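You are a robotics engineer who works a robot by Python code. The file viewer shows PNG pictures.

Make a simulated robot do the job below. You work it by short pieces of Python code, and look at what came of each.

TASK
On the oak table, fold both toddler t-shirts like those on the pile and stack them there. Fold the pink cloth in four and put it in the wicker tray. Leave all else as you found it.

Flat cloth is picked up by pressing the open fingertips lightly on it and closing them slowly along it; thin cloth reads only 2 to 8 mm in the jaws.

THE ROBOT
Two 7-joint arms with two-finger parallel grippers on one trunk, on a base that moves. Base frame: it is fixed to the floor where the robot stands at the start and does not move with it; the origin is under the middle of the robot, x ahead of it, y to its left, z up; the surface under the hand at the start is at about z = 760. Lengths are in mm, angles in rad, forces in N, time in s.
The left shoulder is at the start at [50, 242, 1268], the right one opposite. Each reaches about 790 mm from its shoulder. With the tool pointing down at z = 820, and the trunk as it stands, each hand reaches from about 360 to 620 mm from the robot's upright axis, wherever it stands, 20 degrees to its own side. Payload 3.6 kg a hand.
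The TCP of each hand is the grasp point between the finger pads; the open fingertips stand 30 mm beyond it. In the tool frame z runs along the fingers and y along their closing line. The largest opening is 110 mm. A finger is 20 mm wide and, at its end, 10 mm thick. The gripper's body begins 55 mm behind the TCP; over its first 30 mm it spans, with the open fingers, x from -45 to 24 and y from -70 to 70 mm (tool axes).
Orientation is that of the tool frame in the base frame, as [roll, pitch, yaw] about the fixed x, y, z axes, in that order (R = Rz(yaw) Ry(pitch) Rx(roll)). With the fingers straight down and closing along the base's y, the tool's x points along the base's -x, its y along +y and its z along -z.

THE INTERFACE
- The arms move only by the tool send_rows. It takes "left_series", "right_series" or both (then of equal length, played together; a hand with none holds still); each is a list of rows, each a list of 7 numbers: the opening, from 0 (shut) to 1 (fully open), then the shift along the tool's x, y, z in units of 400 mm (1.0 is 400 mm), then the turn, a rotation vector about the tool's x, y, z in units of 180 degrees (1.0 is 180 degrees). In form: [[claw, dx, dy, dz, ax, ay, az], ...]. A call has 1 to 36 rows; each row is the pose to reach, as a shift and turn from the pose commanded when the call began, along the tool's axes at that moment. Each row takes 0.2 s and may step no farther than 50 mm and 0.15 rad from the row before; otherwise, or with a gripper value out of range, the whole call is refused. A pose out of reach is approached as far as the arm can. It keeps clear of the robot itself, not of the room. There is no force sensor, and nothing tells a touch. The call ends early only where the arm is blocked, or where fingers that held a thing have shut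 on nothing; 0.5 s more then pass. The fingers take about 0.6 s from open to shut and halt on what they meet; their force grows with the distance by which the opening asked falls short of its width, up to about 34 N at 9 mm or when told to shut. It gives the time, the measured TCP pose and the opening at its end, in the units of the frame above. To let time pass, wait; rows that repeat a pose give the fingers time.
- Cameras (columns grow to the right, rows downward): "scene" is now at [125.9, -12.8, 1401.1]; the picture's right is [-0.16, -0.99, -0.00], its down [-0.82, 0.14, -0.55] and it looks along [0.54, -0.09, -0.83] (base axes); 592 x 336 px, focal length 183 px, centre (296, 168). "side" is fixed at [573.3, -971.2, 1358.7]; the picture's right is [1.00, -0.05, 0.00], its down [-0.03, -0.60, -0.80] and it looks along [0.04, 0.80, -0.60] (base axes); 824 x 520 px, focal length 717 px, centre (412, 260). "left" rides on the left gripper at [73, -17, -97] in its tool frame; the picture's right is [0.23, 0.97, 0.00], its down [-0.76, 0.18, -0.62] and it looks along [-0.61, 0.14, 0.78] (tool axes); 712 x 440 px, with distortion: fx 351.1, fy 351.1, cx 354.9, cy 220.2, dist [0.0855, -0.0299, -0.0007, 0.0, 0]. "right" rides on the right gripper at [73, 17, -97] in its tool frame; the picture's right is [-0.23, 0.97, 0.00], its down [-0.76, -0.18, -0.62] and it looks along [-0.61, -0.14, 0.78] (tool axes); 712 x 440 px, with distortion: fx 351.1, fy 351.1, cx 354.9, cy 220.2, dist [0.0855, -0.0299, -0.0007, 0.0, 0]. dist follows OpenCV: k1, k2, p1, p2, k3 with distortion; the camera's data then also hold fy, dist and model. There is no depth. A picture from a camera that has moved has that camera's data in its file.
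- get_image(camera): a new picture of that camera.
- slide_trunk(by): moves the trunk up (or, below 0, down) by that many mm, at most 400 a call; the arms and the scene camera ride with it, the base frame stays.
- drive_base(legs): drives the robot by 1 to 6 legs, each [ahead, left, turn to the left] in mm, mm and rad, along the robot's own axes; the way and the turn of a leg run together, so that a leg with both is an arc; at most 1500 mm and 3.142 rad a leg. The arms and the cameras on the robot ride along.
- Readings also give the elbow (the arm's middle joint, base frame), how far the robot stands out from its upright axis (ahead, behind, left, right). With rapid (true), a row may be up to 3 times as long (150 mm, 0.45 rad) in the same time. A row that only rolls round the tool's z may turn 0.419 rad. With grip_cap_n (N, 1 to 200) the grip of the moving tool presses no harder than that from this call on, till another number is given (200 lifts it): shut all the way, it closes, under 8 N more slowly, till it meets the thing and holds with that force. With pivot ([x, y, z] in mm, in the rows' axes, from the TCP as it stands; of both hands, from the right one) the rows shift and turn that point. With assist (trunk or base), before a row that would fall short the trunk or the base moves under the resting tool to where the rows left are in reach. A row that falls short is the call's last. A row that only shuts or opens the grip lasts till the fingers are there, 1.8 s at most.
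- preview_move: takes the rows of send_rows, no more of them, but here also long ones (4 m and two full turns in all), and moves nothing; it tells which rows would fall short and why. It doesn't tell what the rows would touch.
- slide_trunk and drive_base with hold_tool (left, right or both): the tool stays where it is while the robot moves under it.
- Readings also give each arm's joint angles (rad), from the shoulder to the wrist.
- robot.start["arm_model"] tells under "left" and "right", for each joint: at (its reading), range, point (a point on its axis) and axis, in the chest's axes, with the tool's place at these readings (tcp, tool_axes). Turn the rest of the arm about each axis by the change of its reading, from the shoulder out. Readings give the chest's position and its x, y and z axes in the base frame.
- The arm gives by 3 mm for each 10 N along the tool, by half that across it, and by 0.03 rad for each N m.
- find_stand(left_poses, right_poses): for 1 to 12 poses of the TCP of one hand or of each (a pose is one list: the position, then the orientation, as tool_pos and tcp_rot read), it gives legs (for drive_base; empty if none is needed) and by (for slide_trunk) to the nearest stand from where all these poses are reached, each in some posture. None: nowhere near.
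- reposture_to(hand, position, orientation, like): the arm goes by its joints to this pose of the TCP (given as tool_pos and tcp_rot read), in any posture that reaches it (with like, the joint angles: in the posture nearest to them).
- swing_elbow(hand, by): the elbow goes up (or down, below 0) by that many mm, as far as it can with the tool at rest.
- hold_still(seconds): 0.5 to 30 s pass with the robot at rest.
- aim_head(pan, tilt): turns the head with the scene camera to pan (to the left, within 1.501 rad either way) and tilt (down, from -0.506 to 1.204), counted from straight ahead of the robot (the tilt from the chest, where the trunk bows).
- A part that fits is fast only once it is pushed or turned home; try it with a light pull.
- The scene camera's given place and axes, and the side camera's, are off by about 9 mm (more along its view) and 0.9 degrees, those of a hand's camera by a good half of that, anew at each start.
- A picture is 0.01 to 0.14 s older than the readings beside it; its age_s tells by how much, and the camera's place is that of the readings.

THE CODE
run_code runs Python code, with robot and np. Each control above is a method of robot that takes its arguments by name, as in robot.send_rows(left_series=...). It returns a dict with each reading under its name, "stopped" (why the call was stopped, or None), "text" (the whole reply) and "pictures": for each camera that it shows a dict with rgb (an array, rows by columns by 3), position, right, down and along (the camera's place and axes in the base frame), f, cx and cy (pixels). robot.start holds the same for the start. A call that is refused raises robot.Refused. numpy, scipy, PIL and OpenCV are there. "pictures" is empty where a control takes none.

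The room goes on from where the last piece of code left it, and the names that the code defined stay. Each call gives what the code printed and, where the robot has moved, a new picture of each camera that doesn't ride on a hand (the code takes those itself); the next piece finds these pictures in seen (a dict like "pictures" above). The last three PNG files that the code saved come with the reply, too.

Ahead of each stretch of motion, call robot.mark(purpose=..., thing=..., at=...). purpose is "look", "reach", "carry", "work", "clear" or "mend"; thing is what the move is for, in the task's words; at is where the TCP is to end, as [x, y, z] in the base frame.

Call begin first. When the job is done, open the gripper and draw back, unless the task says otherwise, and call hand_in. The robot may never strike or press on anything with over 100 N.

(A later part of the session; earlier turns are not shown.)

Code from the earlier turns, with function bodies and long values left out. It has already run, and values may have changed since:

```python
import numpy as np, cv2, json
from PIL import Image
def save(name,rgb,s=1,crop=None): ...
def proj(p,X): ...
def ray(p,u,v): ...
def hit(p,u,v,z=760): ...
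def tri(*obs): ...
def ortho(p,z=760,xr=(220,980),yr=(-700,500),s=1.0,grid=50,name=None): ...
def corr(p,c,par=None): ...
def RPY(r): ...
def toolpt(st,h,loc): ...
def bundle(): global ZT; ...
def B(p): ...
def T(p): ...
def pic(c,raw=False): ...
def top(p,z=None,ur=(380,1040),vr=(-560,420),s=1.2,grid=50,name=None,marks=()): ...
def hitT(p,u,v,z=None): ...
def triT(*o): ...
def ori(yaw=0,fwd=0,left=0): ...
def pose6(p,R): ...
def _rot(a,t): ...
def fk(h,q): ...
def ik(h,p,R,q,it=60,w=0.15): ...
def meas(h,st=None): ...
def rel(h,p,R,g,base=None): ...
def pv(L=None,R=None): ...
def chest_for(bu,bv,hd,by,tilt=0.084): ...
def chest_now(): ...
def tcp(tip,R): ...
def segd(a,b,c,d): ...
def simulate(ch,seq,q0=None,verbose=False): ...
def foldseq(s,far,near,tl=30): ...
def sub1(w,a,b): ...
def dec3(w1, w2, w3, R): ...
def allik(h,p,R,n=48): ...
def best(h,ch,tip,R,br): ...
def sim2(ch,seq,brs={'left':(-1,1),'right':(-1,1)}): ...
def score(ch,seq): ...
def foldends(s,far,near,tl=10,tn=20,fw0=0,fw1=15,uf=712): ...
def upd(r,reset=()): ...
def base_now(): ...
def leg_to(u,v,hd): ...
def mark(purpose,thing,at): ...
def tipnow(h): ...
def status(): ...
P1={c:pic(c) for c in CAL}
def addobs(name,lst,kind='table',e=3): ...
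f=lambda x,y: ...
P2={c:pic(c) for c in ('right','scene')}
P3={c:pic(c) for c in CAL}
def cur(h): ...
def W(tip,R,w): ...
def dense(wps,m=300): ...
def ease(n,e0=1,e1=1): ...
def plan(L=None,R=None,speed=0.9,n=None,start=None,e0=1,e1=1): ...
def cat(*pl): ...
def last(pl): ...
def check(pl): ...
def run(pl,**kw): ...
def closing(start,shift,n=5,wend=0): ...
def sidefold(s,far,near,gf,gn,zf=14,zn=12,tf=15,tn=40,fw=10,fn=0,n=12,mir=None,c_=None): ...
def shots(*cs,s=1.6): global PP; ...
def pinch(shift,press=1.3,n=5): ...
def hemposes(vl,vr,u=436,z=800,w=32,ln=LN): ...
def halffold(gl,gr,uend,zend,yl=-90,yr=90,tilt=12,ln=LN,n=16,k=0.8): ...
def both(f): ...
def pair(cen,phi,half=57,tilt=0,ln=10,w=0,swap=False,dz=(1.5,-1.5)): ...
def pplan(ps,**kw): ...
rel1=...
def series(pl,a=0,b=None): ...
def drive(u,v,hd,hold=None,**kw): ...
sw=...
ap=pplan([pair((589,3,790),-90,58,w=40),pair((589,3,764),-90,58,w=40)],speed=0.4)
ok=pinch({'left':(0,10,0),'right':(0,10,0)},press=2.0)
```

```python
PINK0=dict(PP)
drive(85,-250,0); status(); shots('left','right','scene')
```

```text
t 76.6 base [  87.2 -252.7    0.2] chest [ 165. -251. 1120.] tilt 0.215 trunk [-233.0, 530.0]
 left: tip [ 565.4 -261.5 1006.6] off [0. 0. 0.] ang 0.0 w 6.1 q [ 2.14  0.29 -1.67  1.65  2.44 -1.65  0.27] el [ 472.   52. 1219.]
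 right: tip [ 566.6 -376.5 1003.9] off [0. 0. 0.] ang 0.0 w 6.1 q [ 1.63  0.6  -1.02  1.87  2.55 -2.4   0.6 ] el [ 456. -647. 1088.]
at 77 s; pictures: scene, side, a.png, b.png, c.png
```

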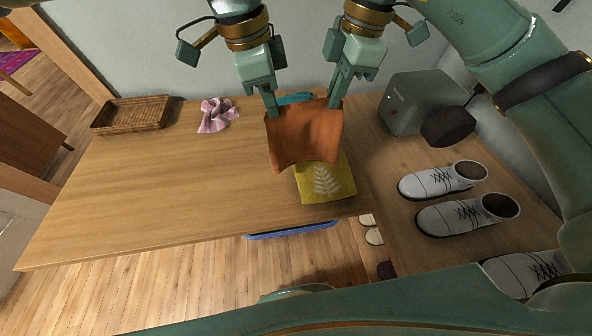

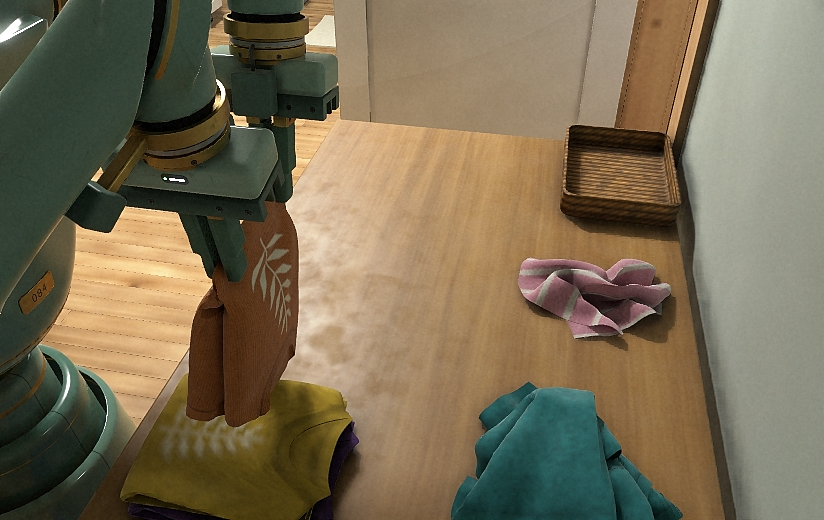

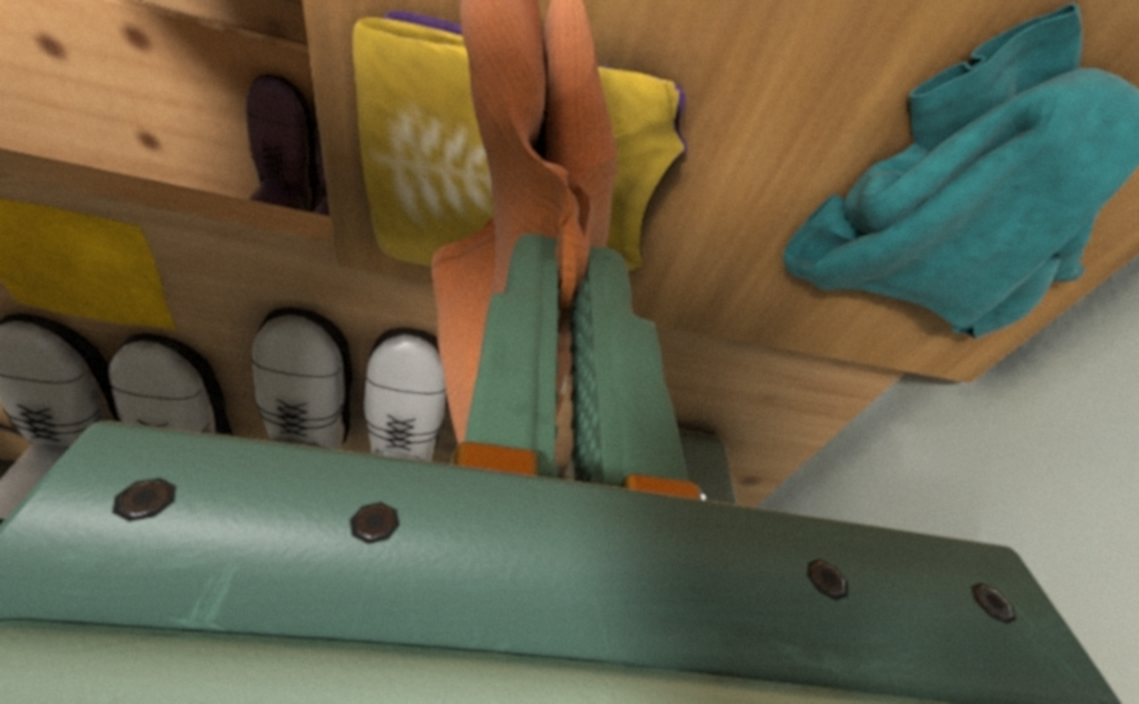

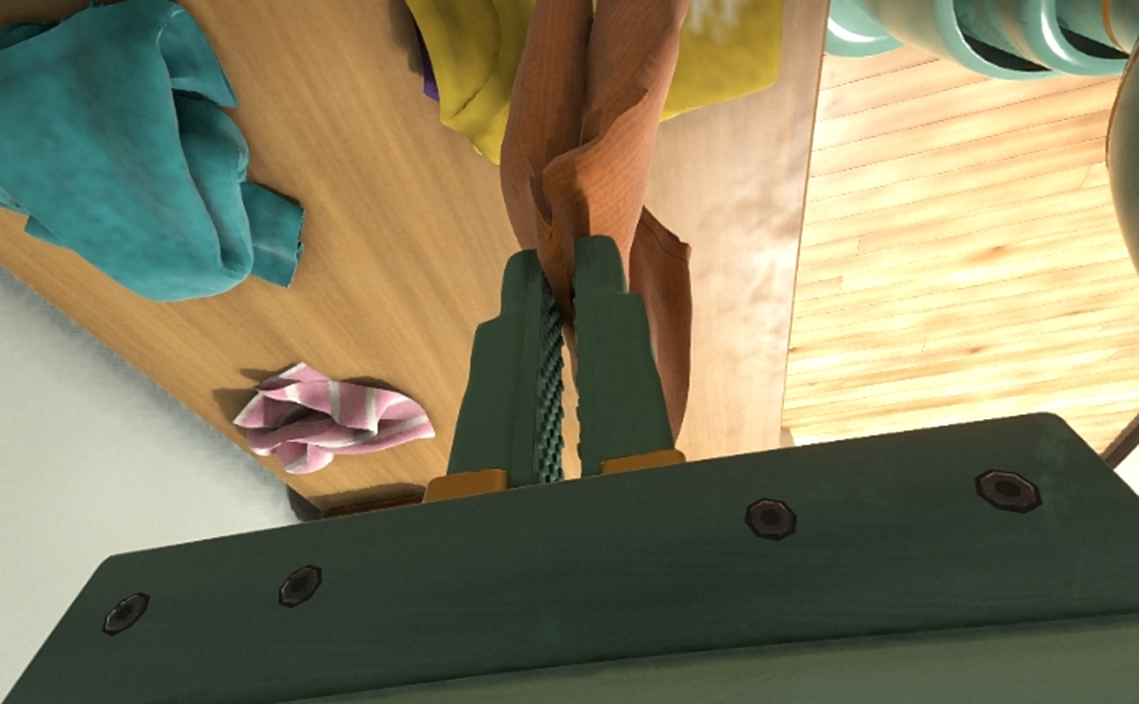

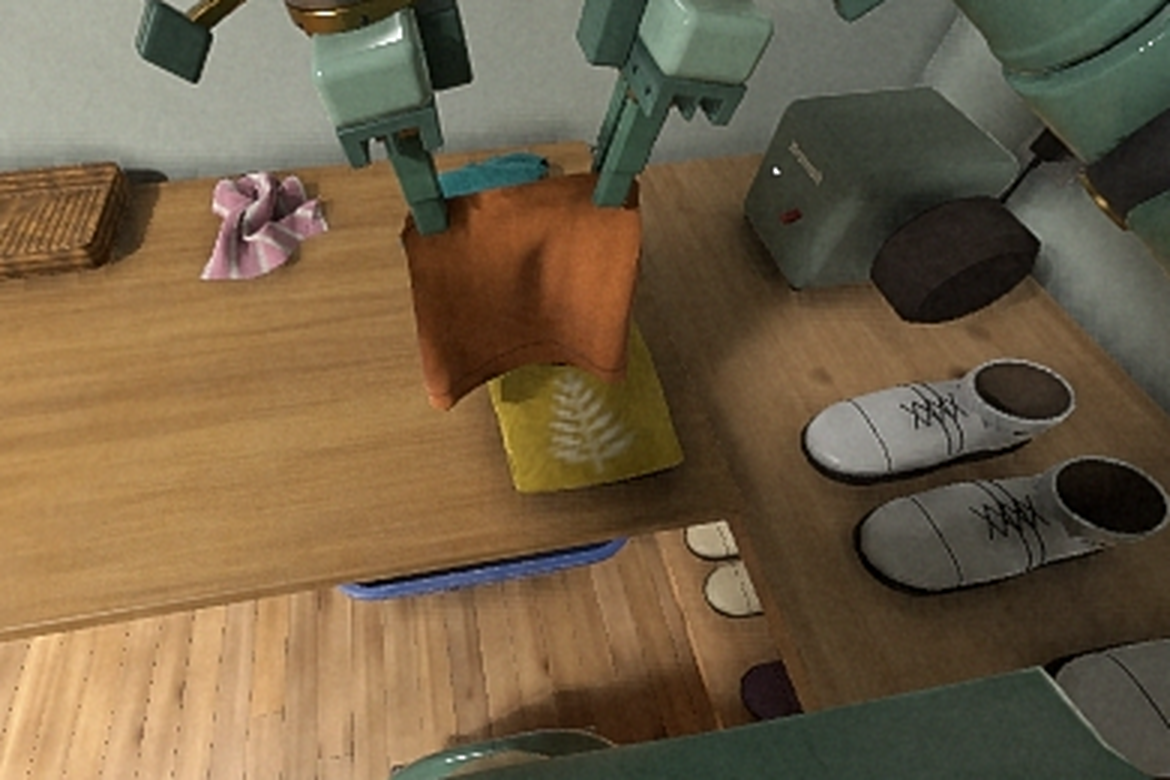

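```python
TEAL0=dict(PP)
g=lambda x,y:(130+x/3,40+y/3)
print('hem R',triT((PP['side'],188,417),(PP['scene'],*g(626,381)),(PP['left'],433/1.6,258/1.6)))
print('hem L',triT((PP['right'],688/1.6,245/1.6),(PP['scene'],*g(432,402))))
print('pile FL',triT((PP['left'],356/1.6,20/1.6),(PP['scene'],*g(517,490)),(PP['right'],778/1.6,83/1.6)))
print('pile FR',triT((PP['left'],383/1.6,253/1.6),(PP['scene'],*g(682,461)),(PP['side'],121.5,497)))
print('pile neckL',triT((PP['left'],684/1.6,146/1.6),(PP['side'],352,420),(PP['right'],441/1.6,122/1.6)))
sc=PP['scene']
for z in (50,100,150): print(hitT(sc,*g(720,725),z).round(),hitT(sc,*g(660,540),z).round())
save('a.png',PP['side']['rgb'],4,(130,230,380,480))
```

```text
hem R (array([ 512.2, -407.1,  850.8]), array([2.8, 6. , 6.6]))
hem L (array([ 518.7, -245.8,  853.5]), array([3., 3.]))
pile FL (array([ 454.3, -303.2,  797.3]), array([2.1, 2.9, 1.1]))
pile FR (array([ 461.8, -460.9,  788.8]), array([0.2, 0.7, 0.8]))
pile neckL (array([ 645.9, -326.1,  788.1]), array([0.3, 2.6, 2.7]))
[ 240. -665.   50.] [ 590. -666.   50.]
[ 241. -649.  100.] [ 577. -650.  100.]
[ 242. -632.  150.] [ 563. -633.  150.]
at 77 s; pictures: a.png
```

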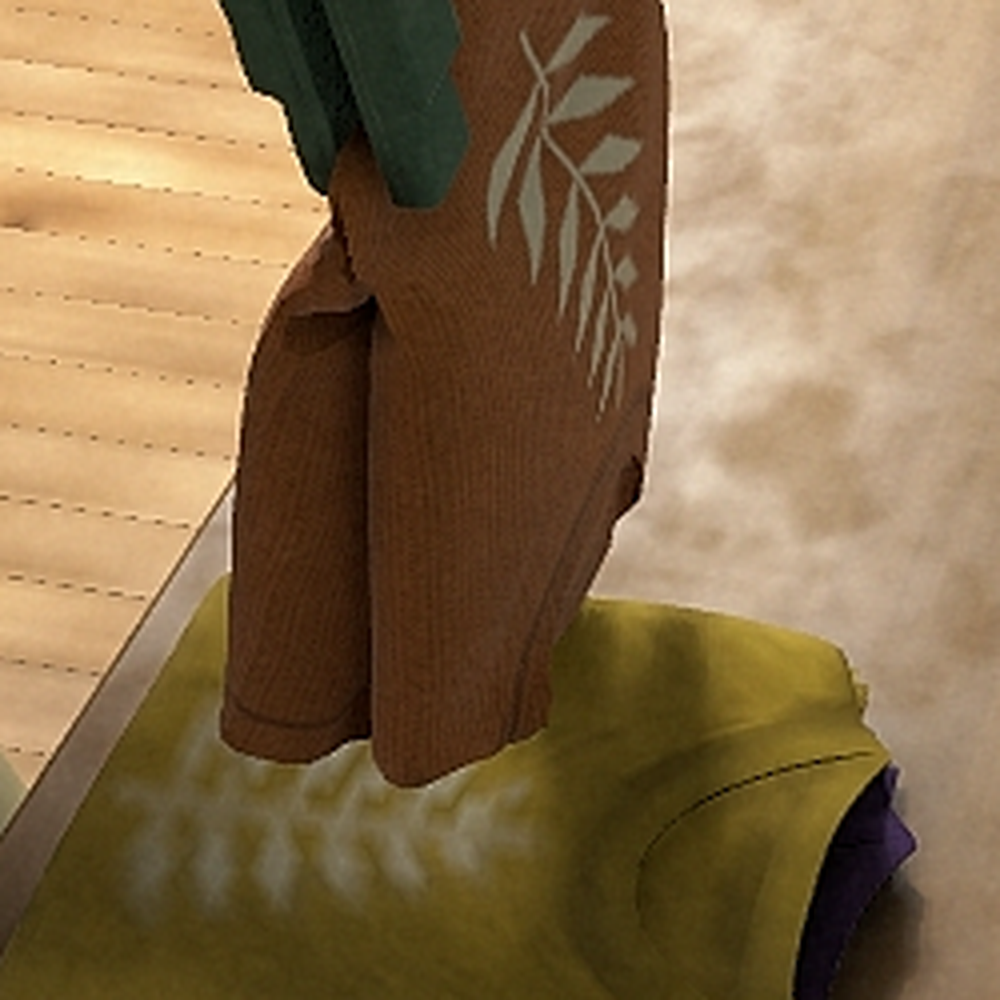

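```python
vc=-381
for tl_ in (25,18,10):
    lay=pplan([pair((640,-365,1000),1,58),pair((680,vc,975),2,58),pair((668,vc,943),2,58),pair((620,vc,922),2,58,tilt=tl_*.2),pair((560,vc,886),2,58,tilt=tl_*.55),pair((505,vc,843),2,58,tilt=tl_*.85),pair((477,vc,813),2,58,tilt=tl_)],speed=0.55)
    out=pplan([pair((470,vc,816),2,58,tilt=tl_,w=26),pair((452,vc,822),2,58,tilt=tl_*.8,w=30),pair((445,vc,860),2,58,tilt=tl_*.2,w=32)],start=last(lay),speed=0.4)
    print(tl_,end=' ')
    if check(cat(lay,out)):
        run(lay); status(); shots('left','right'); save('c.png',PP['side']['rgb'],4,(100,290,380,520)); break
```

```text
25 [26 rows] right hand would fall short: row 16, 17, 18, 19, 20, 21, 22, 23, 24 (row 16: joint 4 at its end (1 is at the shoulder); short by 11.0 mm and 0.017 rad; another posture of the arm reaches the last pose; with assist the robot looks for a place from which the rows are in reach)
18 [25 rows] right hand would fall short: row 20, 21, 22 (row 20: joint 4 at its end (1 is at the shoulder); short by 11.0 mm and 0.017 rad; another posture of the arm reaches the last pose; with assist the robot looks for a place from which the rows are in reach)
10 [23 rows] every row is in reach
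t 81.3 base [  87.3 -252.6    0.3] chest [ 165. -251. 1120.] tilt 0.214 trunk [-233.0, 530.0]
 left: tip [ 475.8 -323.1  815.4] off [0.7 0.1 0.8] ang 0.5 w 6.5 q [ 1.91  0.03 -1.96  1.96  1.63 -1.27  0.84] el [ 495.  -25. 1142.]
 right: tip [ 480.2 -438.6  812.7] off [1.  0.3 1.2] ang 0.5 w 6.3 q [ 0.82  0.94 -0.86  2.4   1.66 -1.97  0.23] el [ 316. -731.  960.]
at 82 s; pictures: scene, side, a.png, b.png, c.png
```

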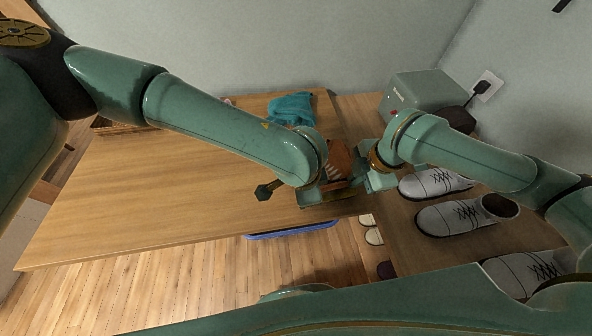

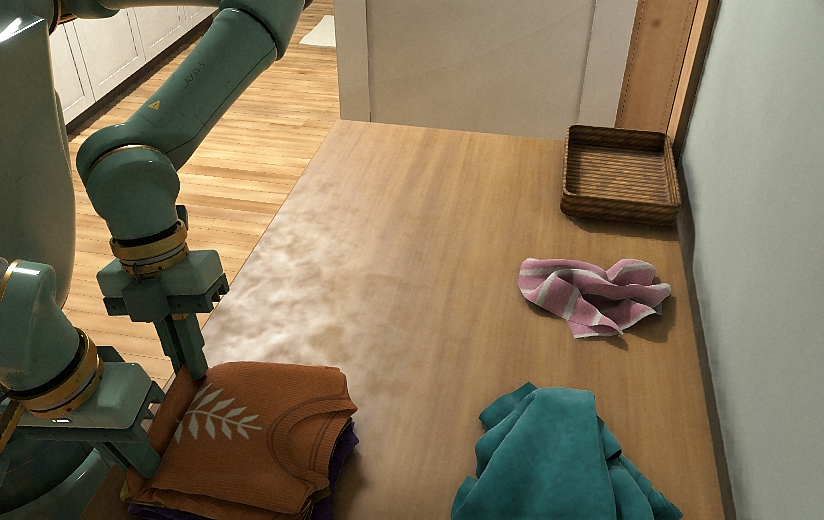

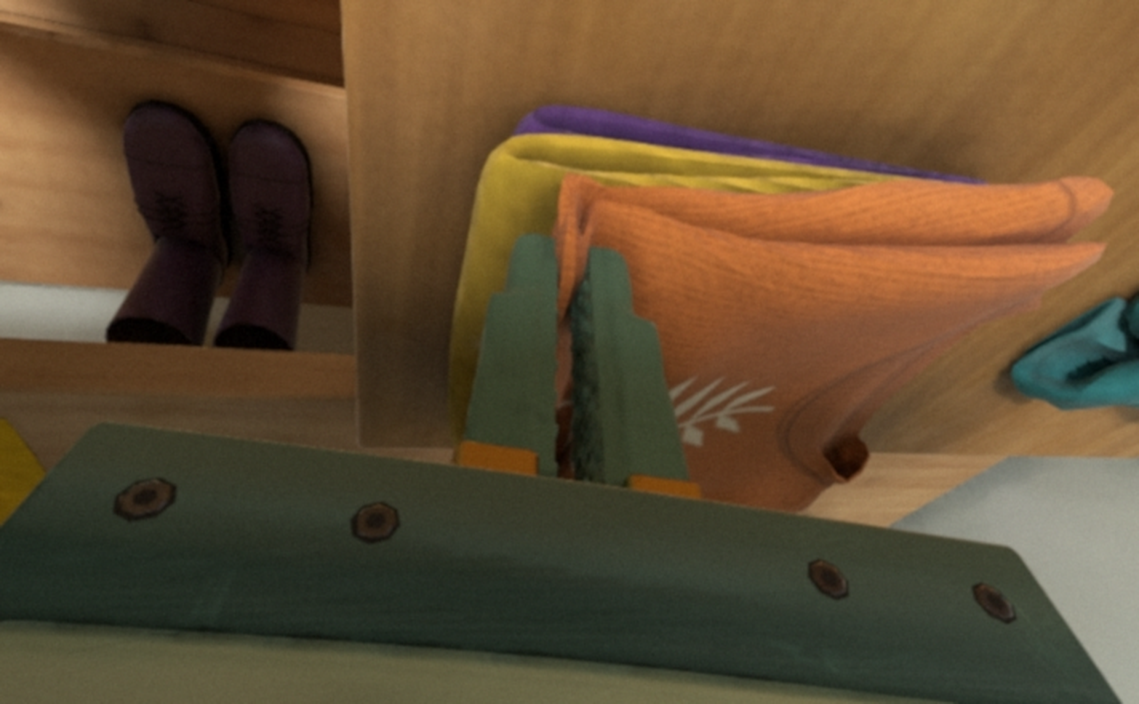

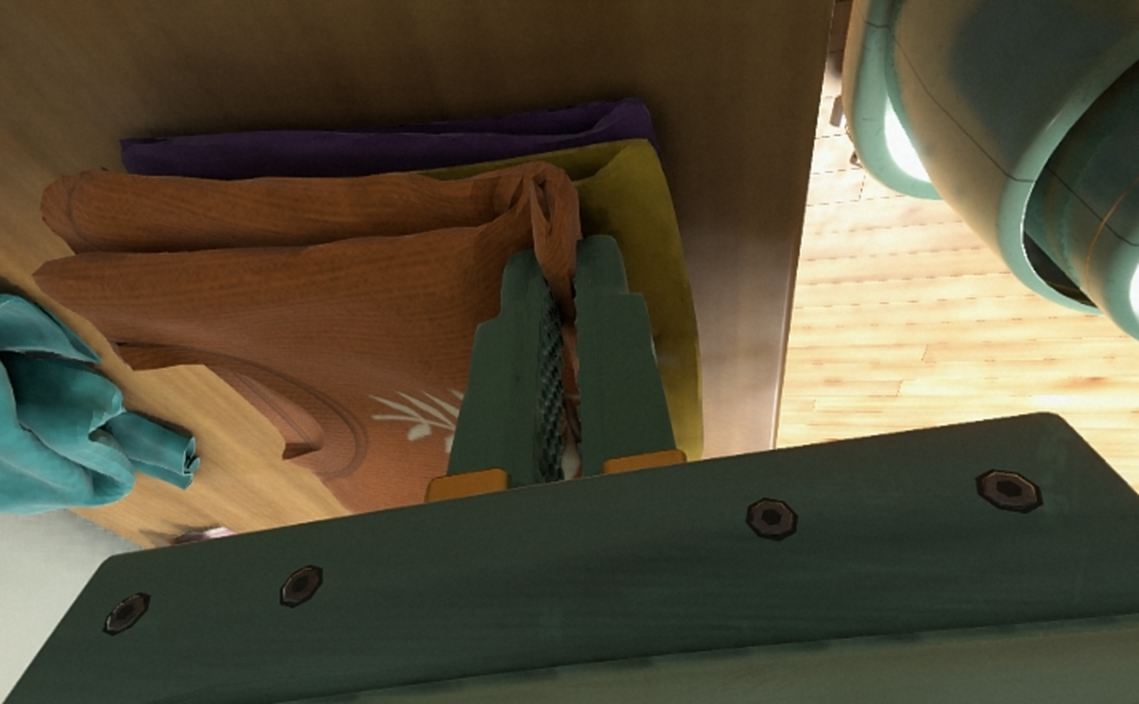

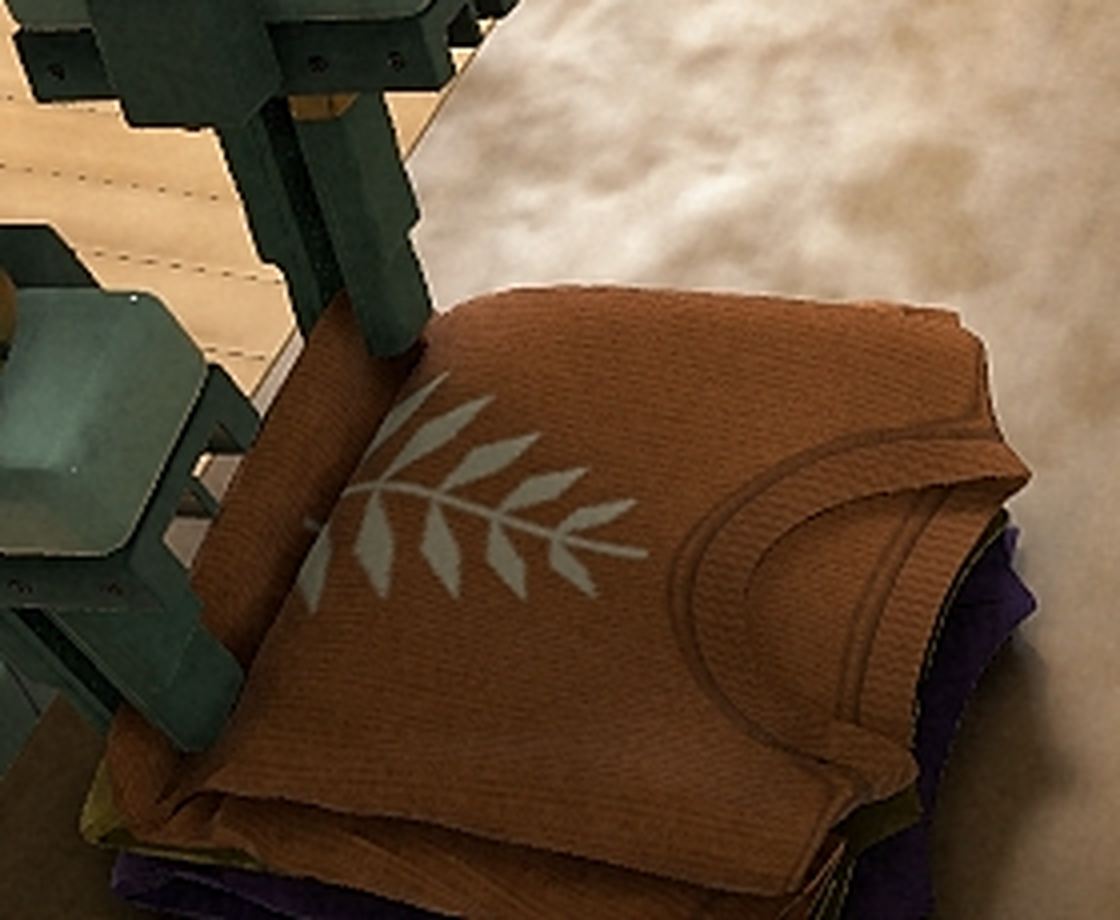

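```python
out=pplan([pair((468,vc,816),2,58,tilt=9,w=26),pair((449,vc,819),2,58,tilt=2,w=28),pair((440,vc,828),2,58,tilt=-3,w=30),pair((470,vc,880),2,58,tilt=-3,w=32)],speed=0.4)
if check(out):
    mark('clear','orange t-shirt',tcp(*out['left'][-1][:2])); run(out); status(); shots('left','right')
    ims=[top(p,z=775,ur=(720,1020),vr=(-500,-170),s=2) for p in (TEAL0['left'],TEAL0['right'],P2['right'],PP['scene'])]
    Image.fromarray(np.vstack([np.hstack(ims[:2]),np.hstack(ims[2:])])).save('c.png')
```

```text
[10 rows] every row is in reach
t 87.2 base [  87.2 -252.7    0.3] chest [ 165. -251. 1119.] tilt 0.215 trunk [-233.0, 530.0]
 left: tip [ 468.6 -322.5  881.6] off [0.6 0.6 0.1] ang 0.3 w 30.4 q [ 1.98  0.11 -1.8   1.87  2.09 -1.34  0.56] el [ 493.   -3. 1168.]
 right: tip [ 472.6 -438.4  878.3] off [ 0.5  0.6 -0.2] ang 0.4 w 30.2 q [ 1.18  0.92 -0.94  2.3   2.24 -2.17  0.41] el [ 366. -726. 1010.]
at 87 s; pictures: scene, side, a.png, b.png, c.png
```

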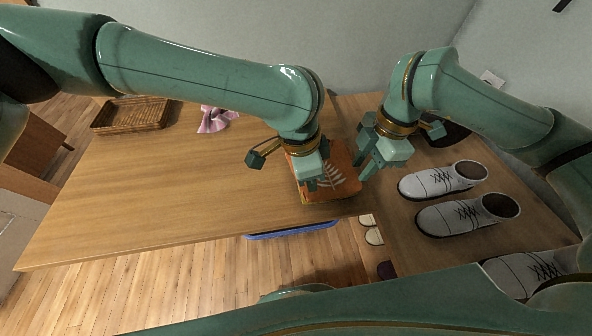

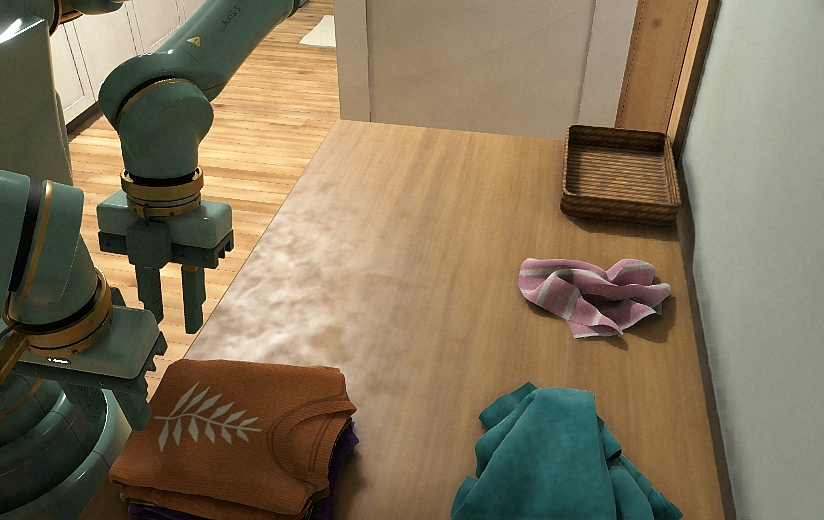

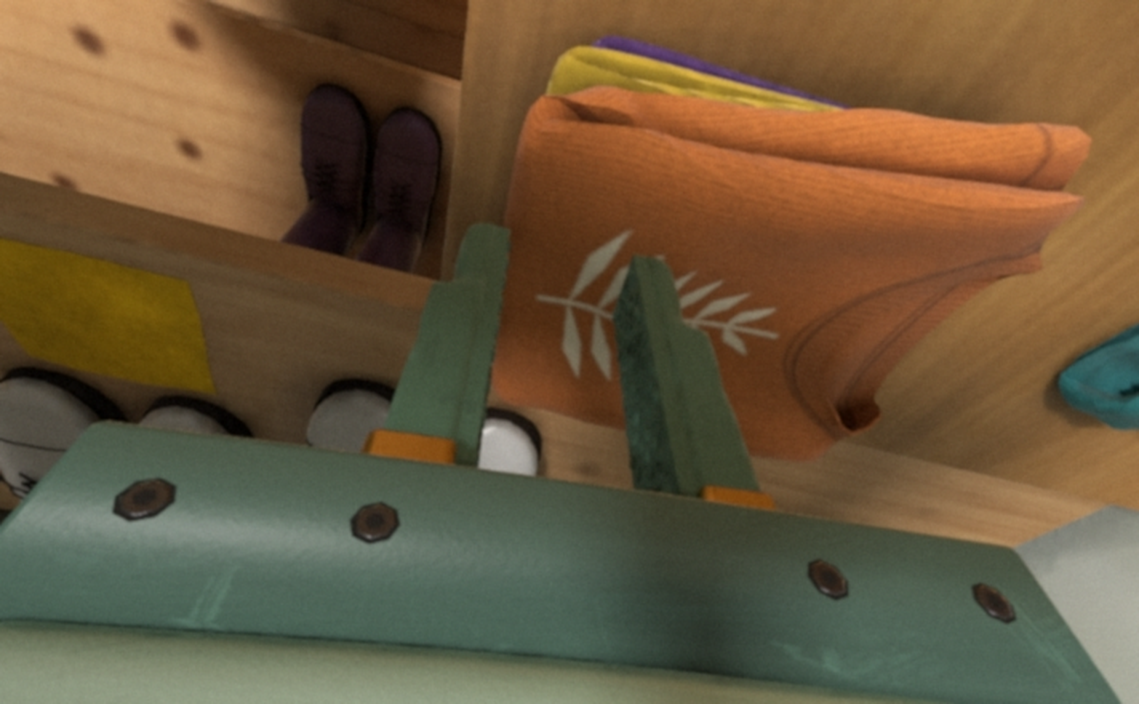

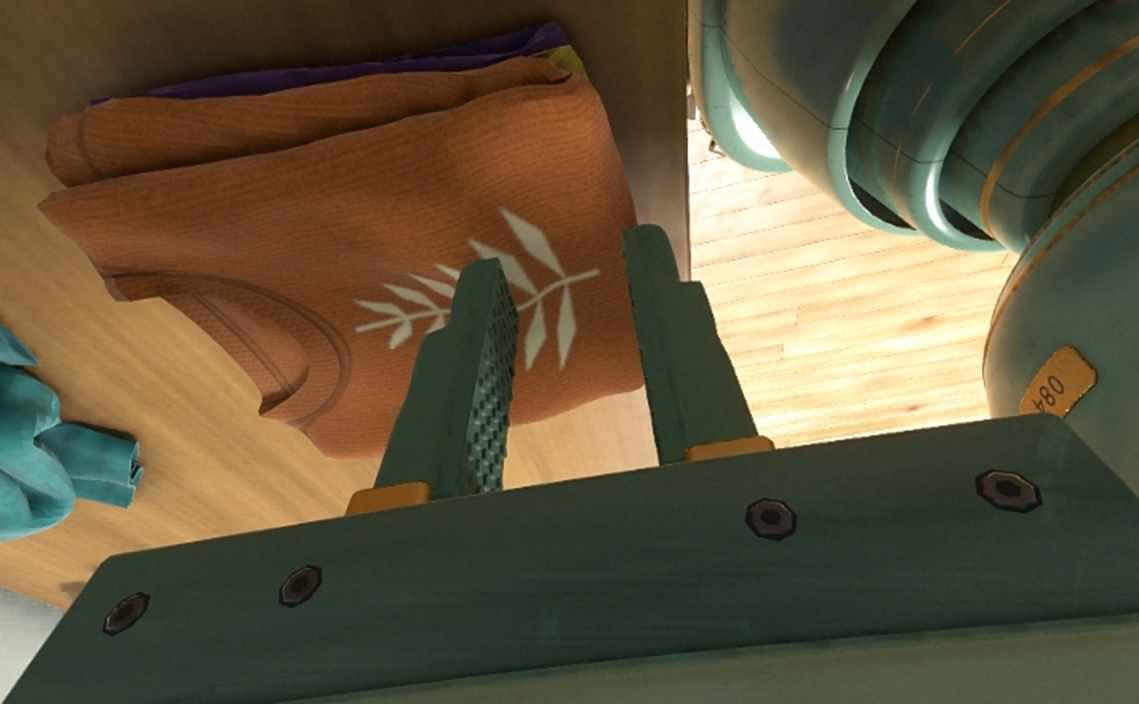

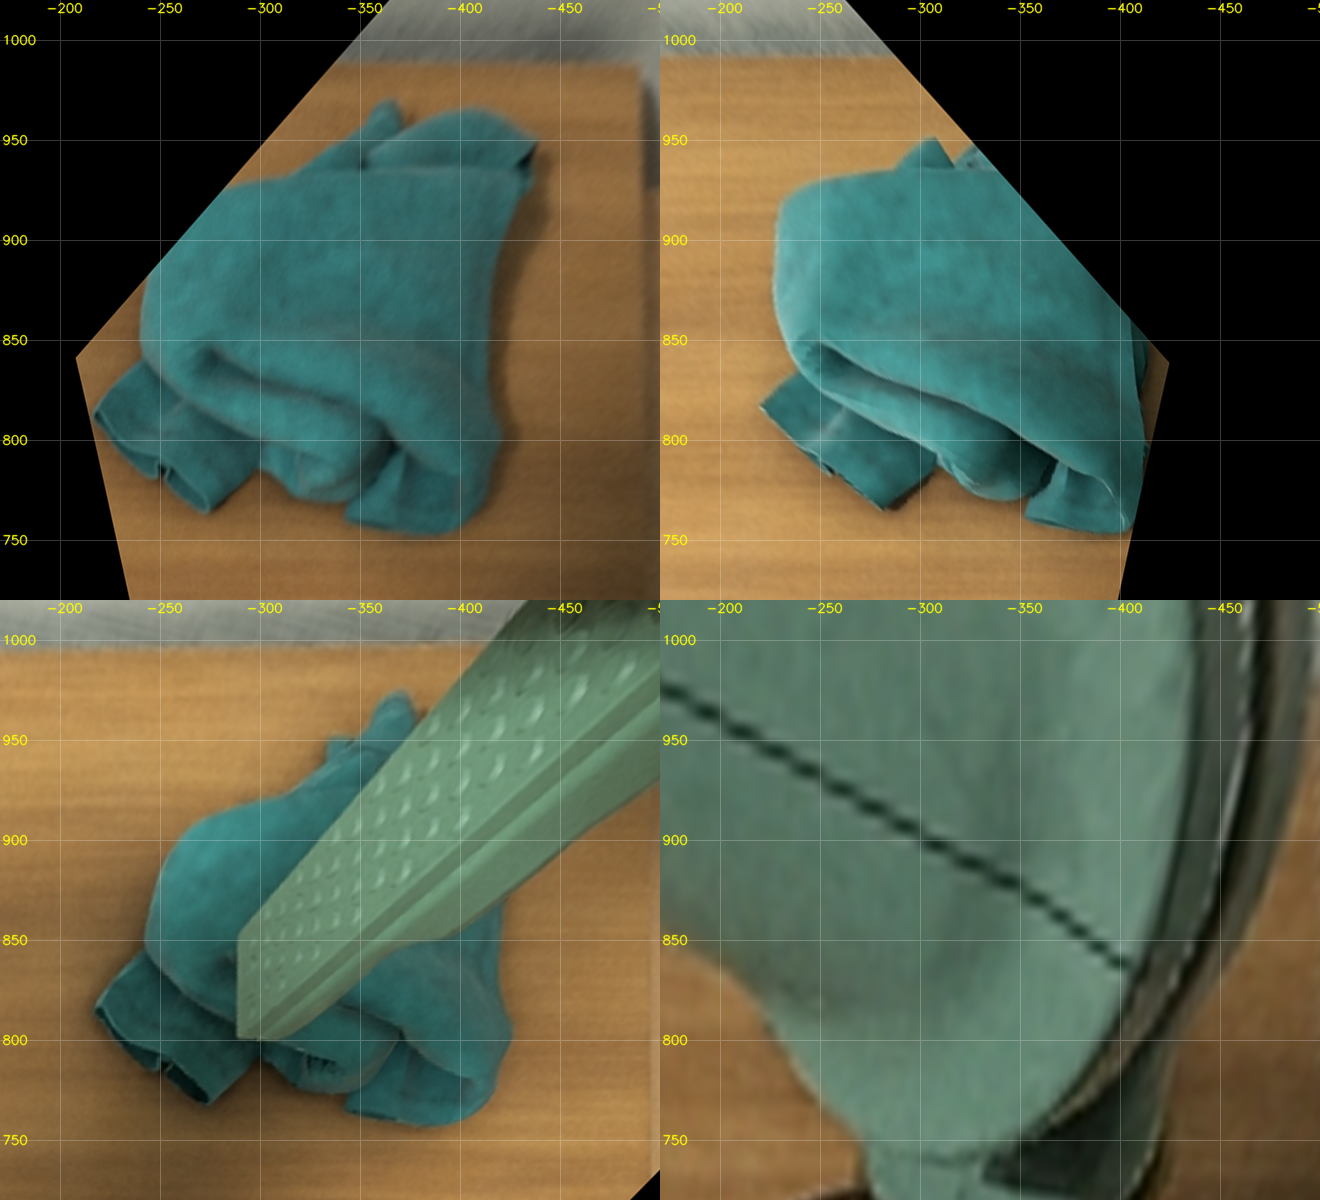

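```python
def crop(p,box,s,gain=1.0,gam=1.0):
    im=Image.fromarray(np.asarray(p['rgb']).astype(np.uint8)).crop(box); im=im.resize((int(im.width*s),int(im.height*s)),Image.LANCZOS)
    a=np.clip((np.asarray(im)/255.*gain),0,1)**gam*255
    return a.astype(np.uint8)
def tile(ims,name,cols=2):
    H=max(i.shape[0] for i in ims);Wd=max(i.shape[1] for i in ims)
    ims=[np.pad(i,((0,H-i.shape[0]),(0,Wd-i.shape[1]),(0,0))) for i in ims]
    while len(ims)%cols: ims.append(np.zeros_like(ims[0]))
    Image.fromarray(np.vstack([np.hstack(ims[i:i+cols]) for i in range(0,len(ims),cols)])).save(name)
Image.fromarray(crop(TEAL0['left'],(480,0,712,220),5,1.5)).save('a.png')
tile([crop(P3['right'],(0,240,280,350),4.5,1.6),crop(P2['right'],(90,135,300,295),5,1.8)],'b.png',1)
tile([crop(TEAL0['right'],(0,0,200,200),3.5,1.3),crop(P1['right'],(280,250,445,315),4.3,1.8),crop(PP['side'],(440,370,700,520),2.7,1.7),crop(PP['right'],(0,190,110,350),4.3,1.3)],'c.png')
```

```text
at 87 s; pictures: a.png, b.png, c.png
```

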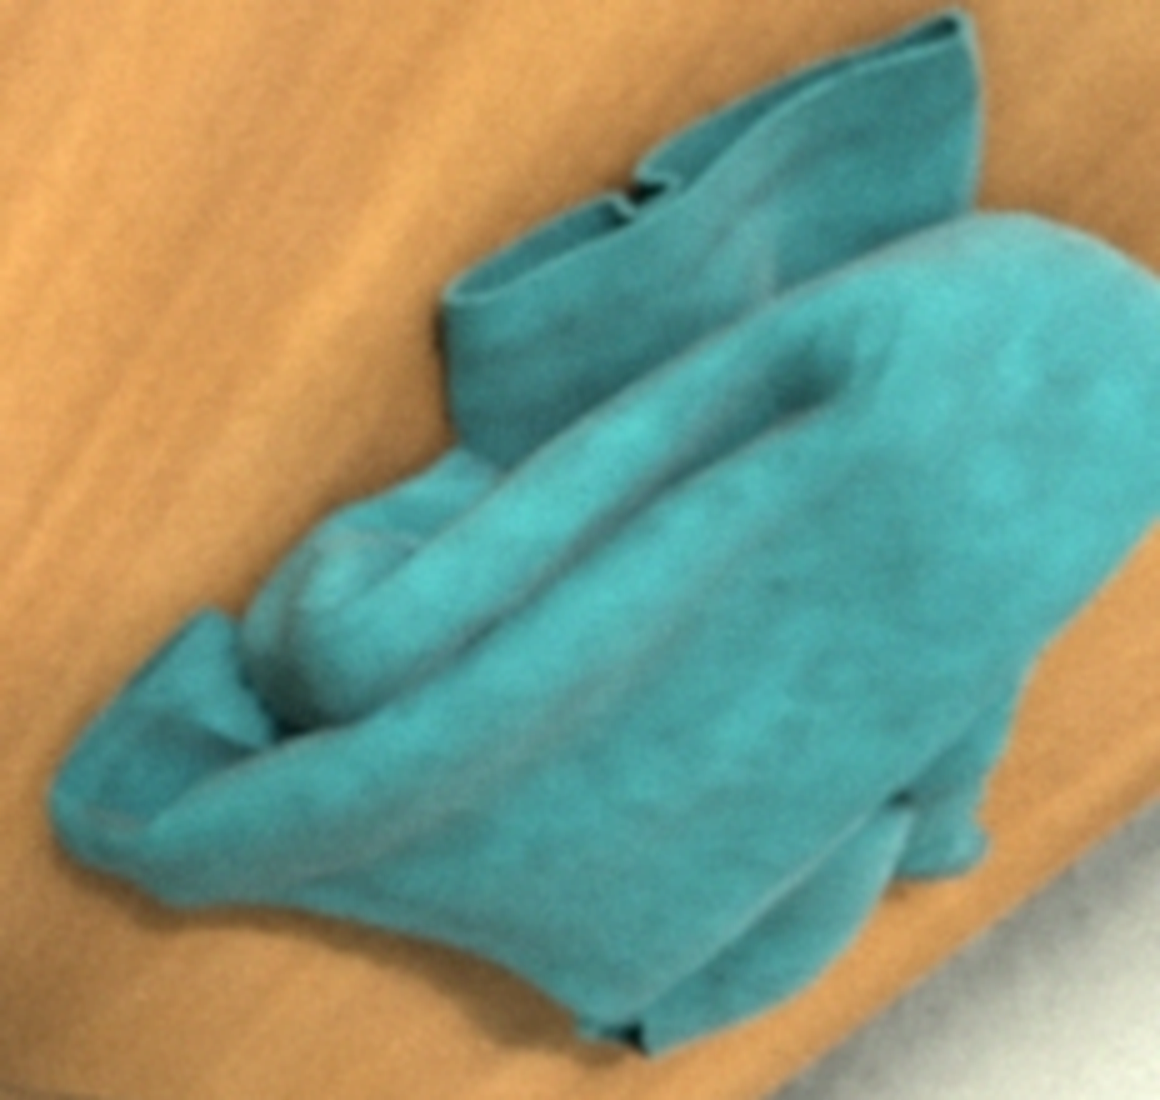

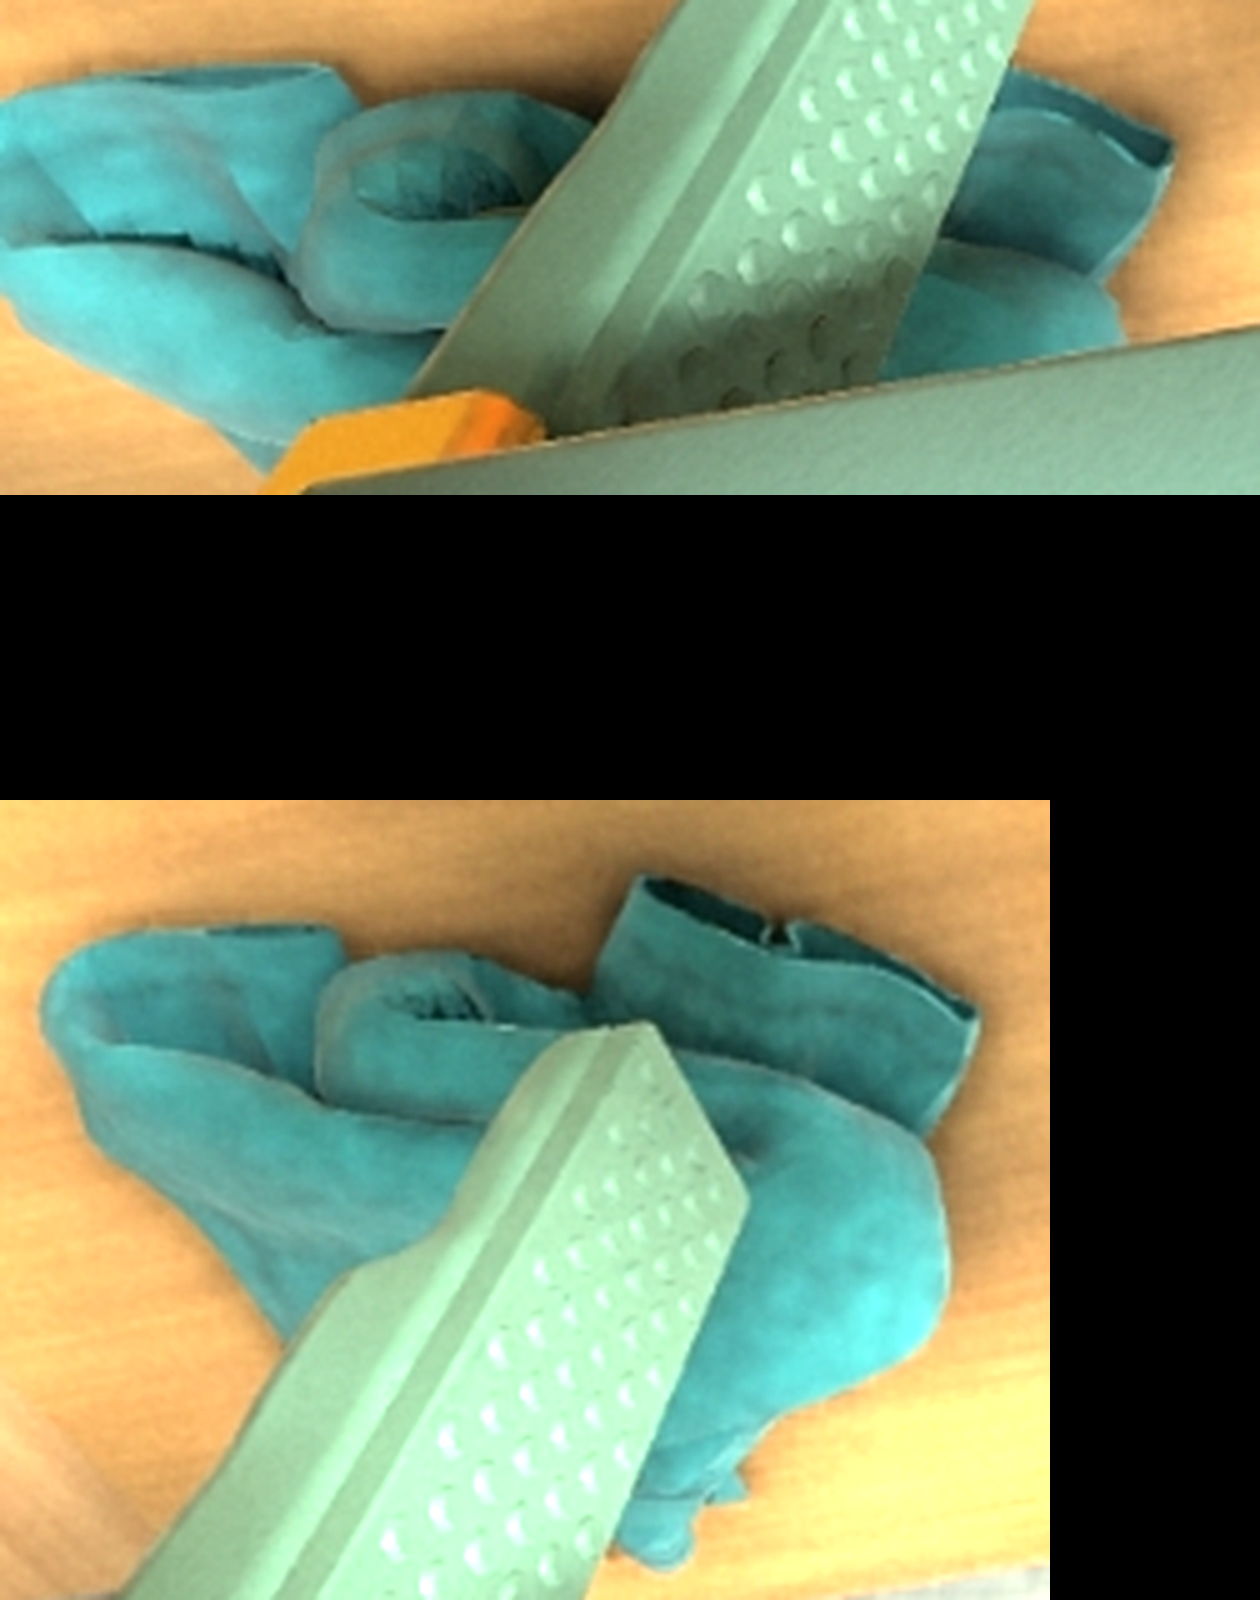

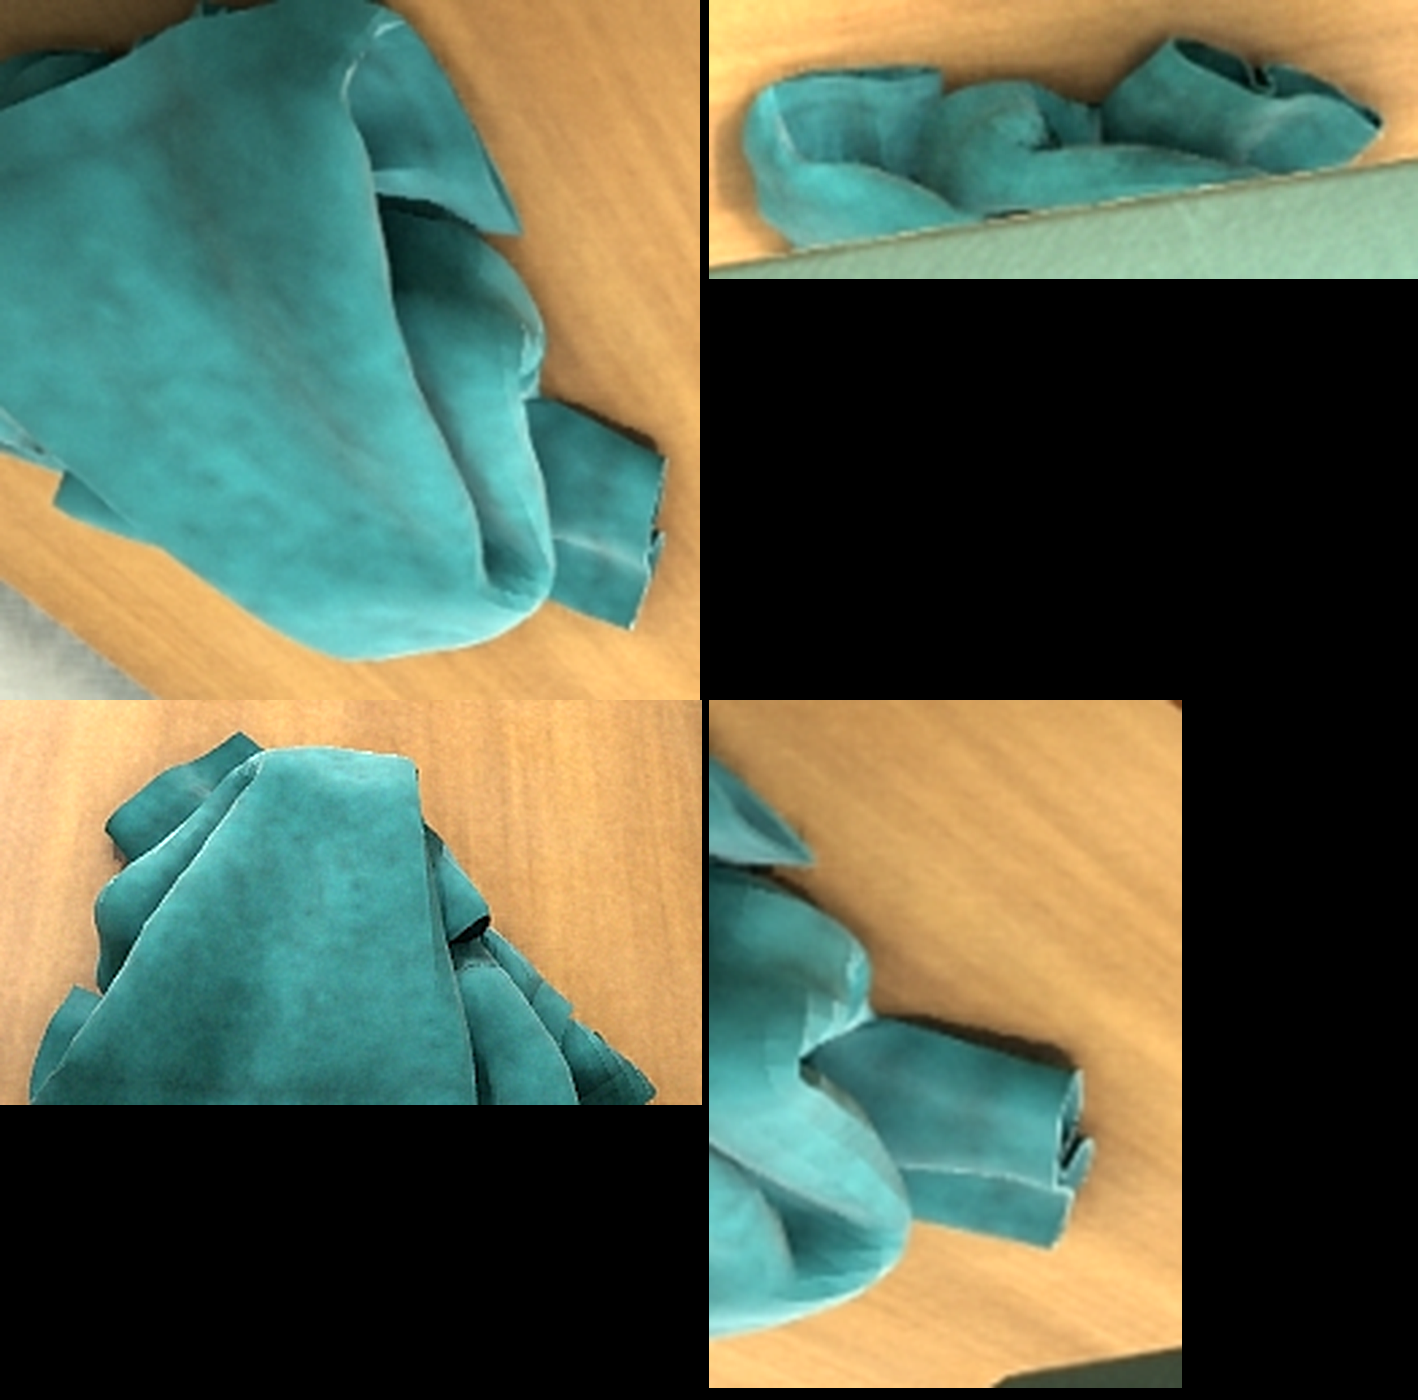

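```python
mark('reach','teal t-shirt',(765,-350,795))
drive(168,-130,0)
pl=plan(L=[W((560,-120,900),ori(-85,0,-10),40),W((580,-20,920),ori(-70,0,-10),60)],R=[W((600,-325,900),ori(60,0,5),70),W((700,-335,890),ori(0,0,0),110)],speed=0.95)
if check(pl): run(pl)
status(); shots('left'); save('b.png',PP['right']['rgb'],2); Image.fromarray(crop(PP['right'],(180,60,540,330),4,1.4)).save('c.png')
```

```text
[13 rows] every row is in reach
t 92.2 base [ 164.5 -125.5   -0.1] chest [ 247. -130. 1120.] tilt 0.215 trunk [-232.0, 531.0]
 left: tip [580.4 -20.3 920.4] off [ 0.5 -0.4  0.5] ang 0.3 w 58.3 q [ 2.13  0.7  -1.88  2.19  2.17 -1.4   0.59] el [ 510.  293. 1194.]
 right: tip [ 700.3 -335.9  890.3] off [ 0.4 -1.   0.3] ang 0.3 w 109.2 q [ 1.58  0.72 -1.3   1.72  2.17 -2.13  1.71] el [ 515. -556. 1072.]
at 92 s; pictures: scene, side, a.png, b.png, c.png
```

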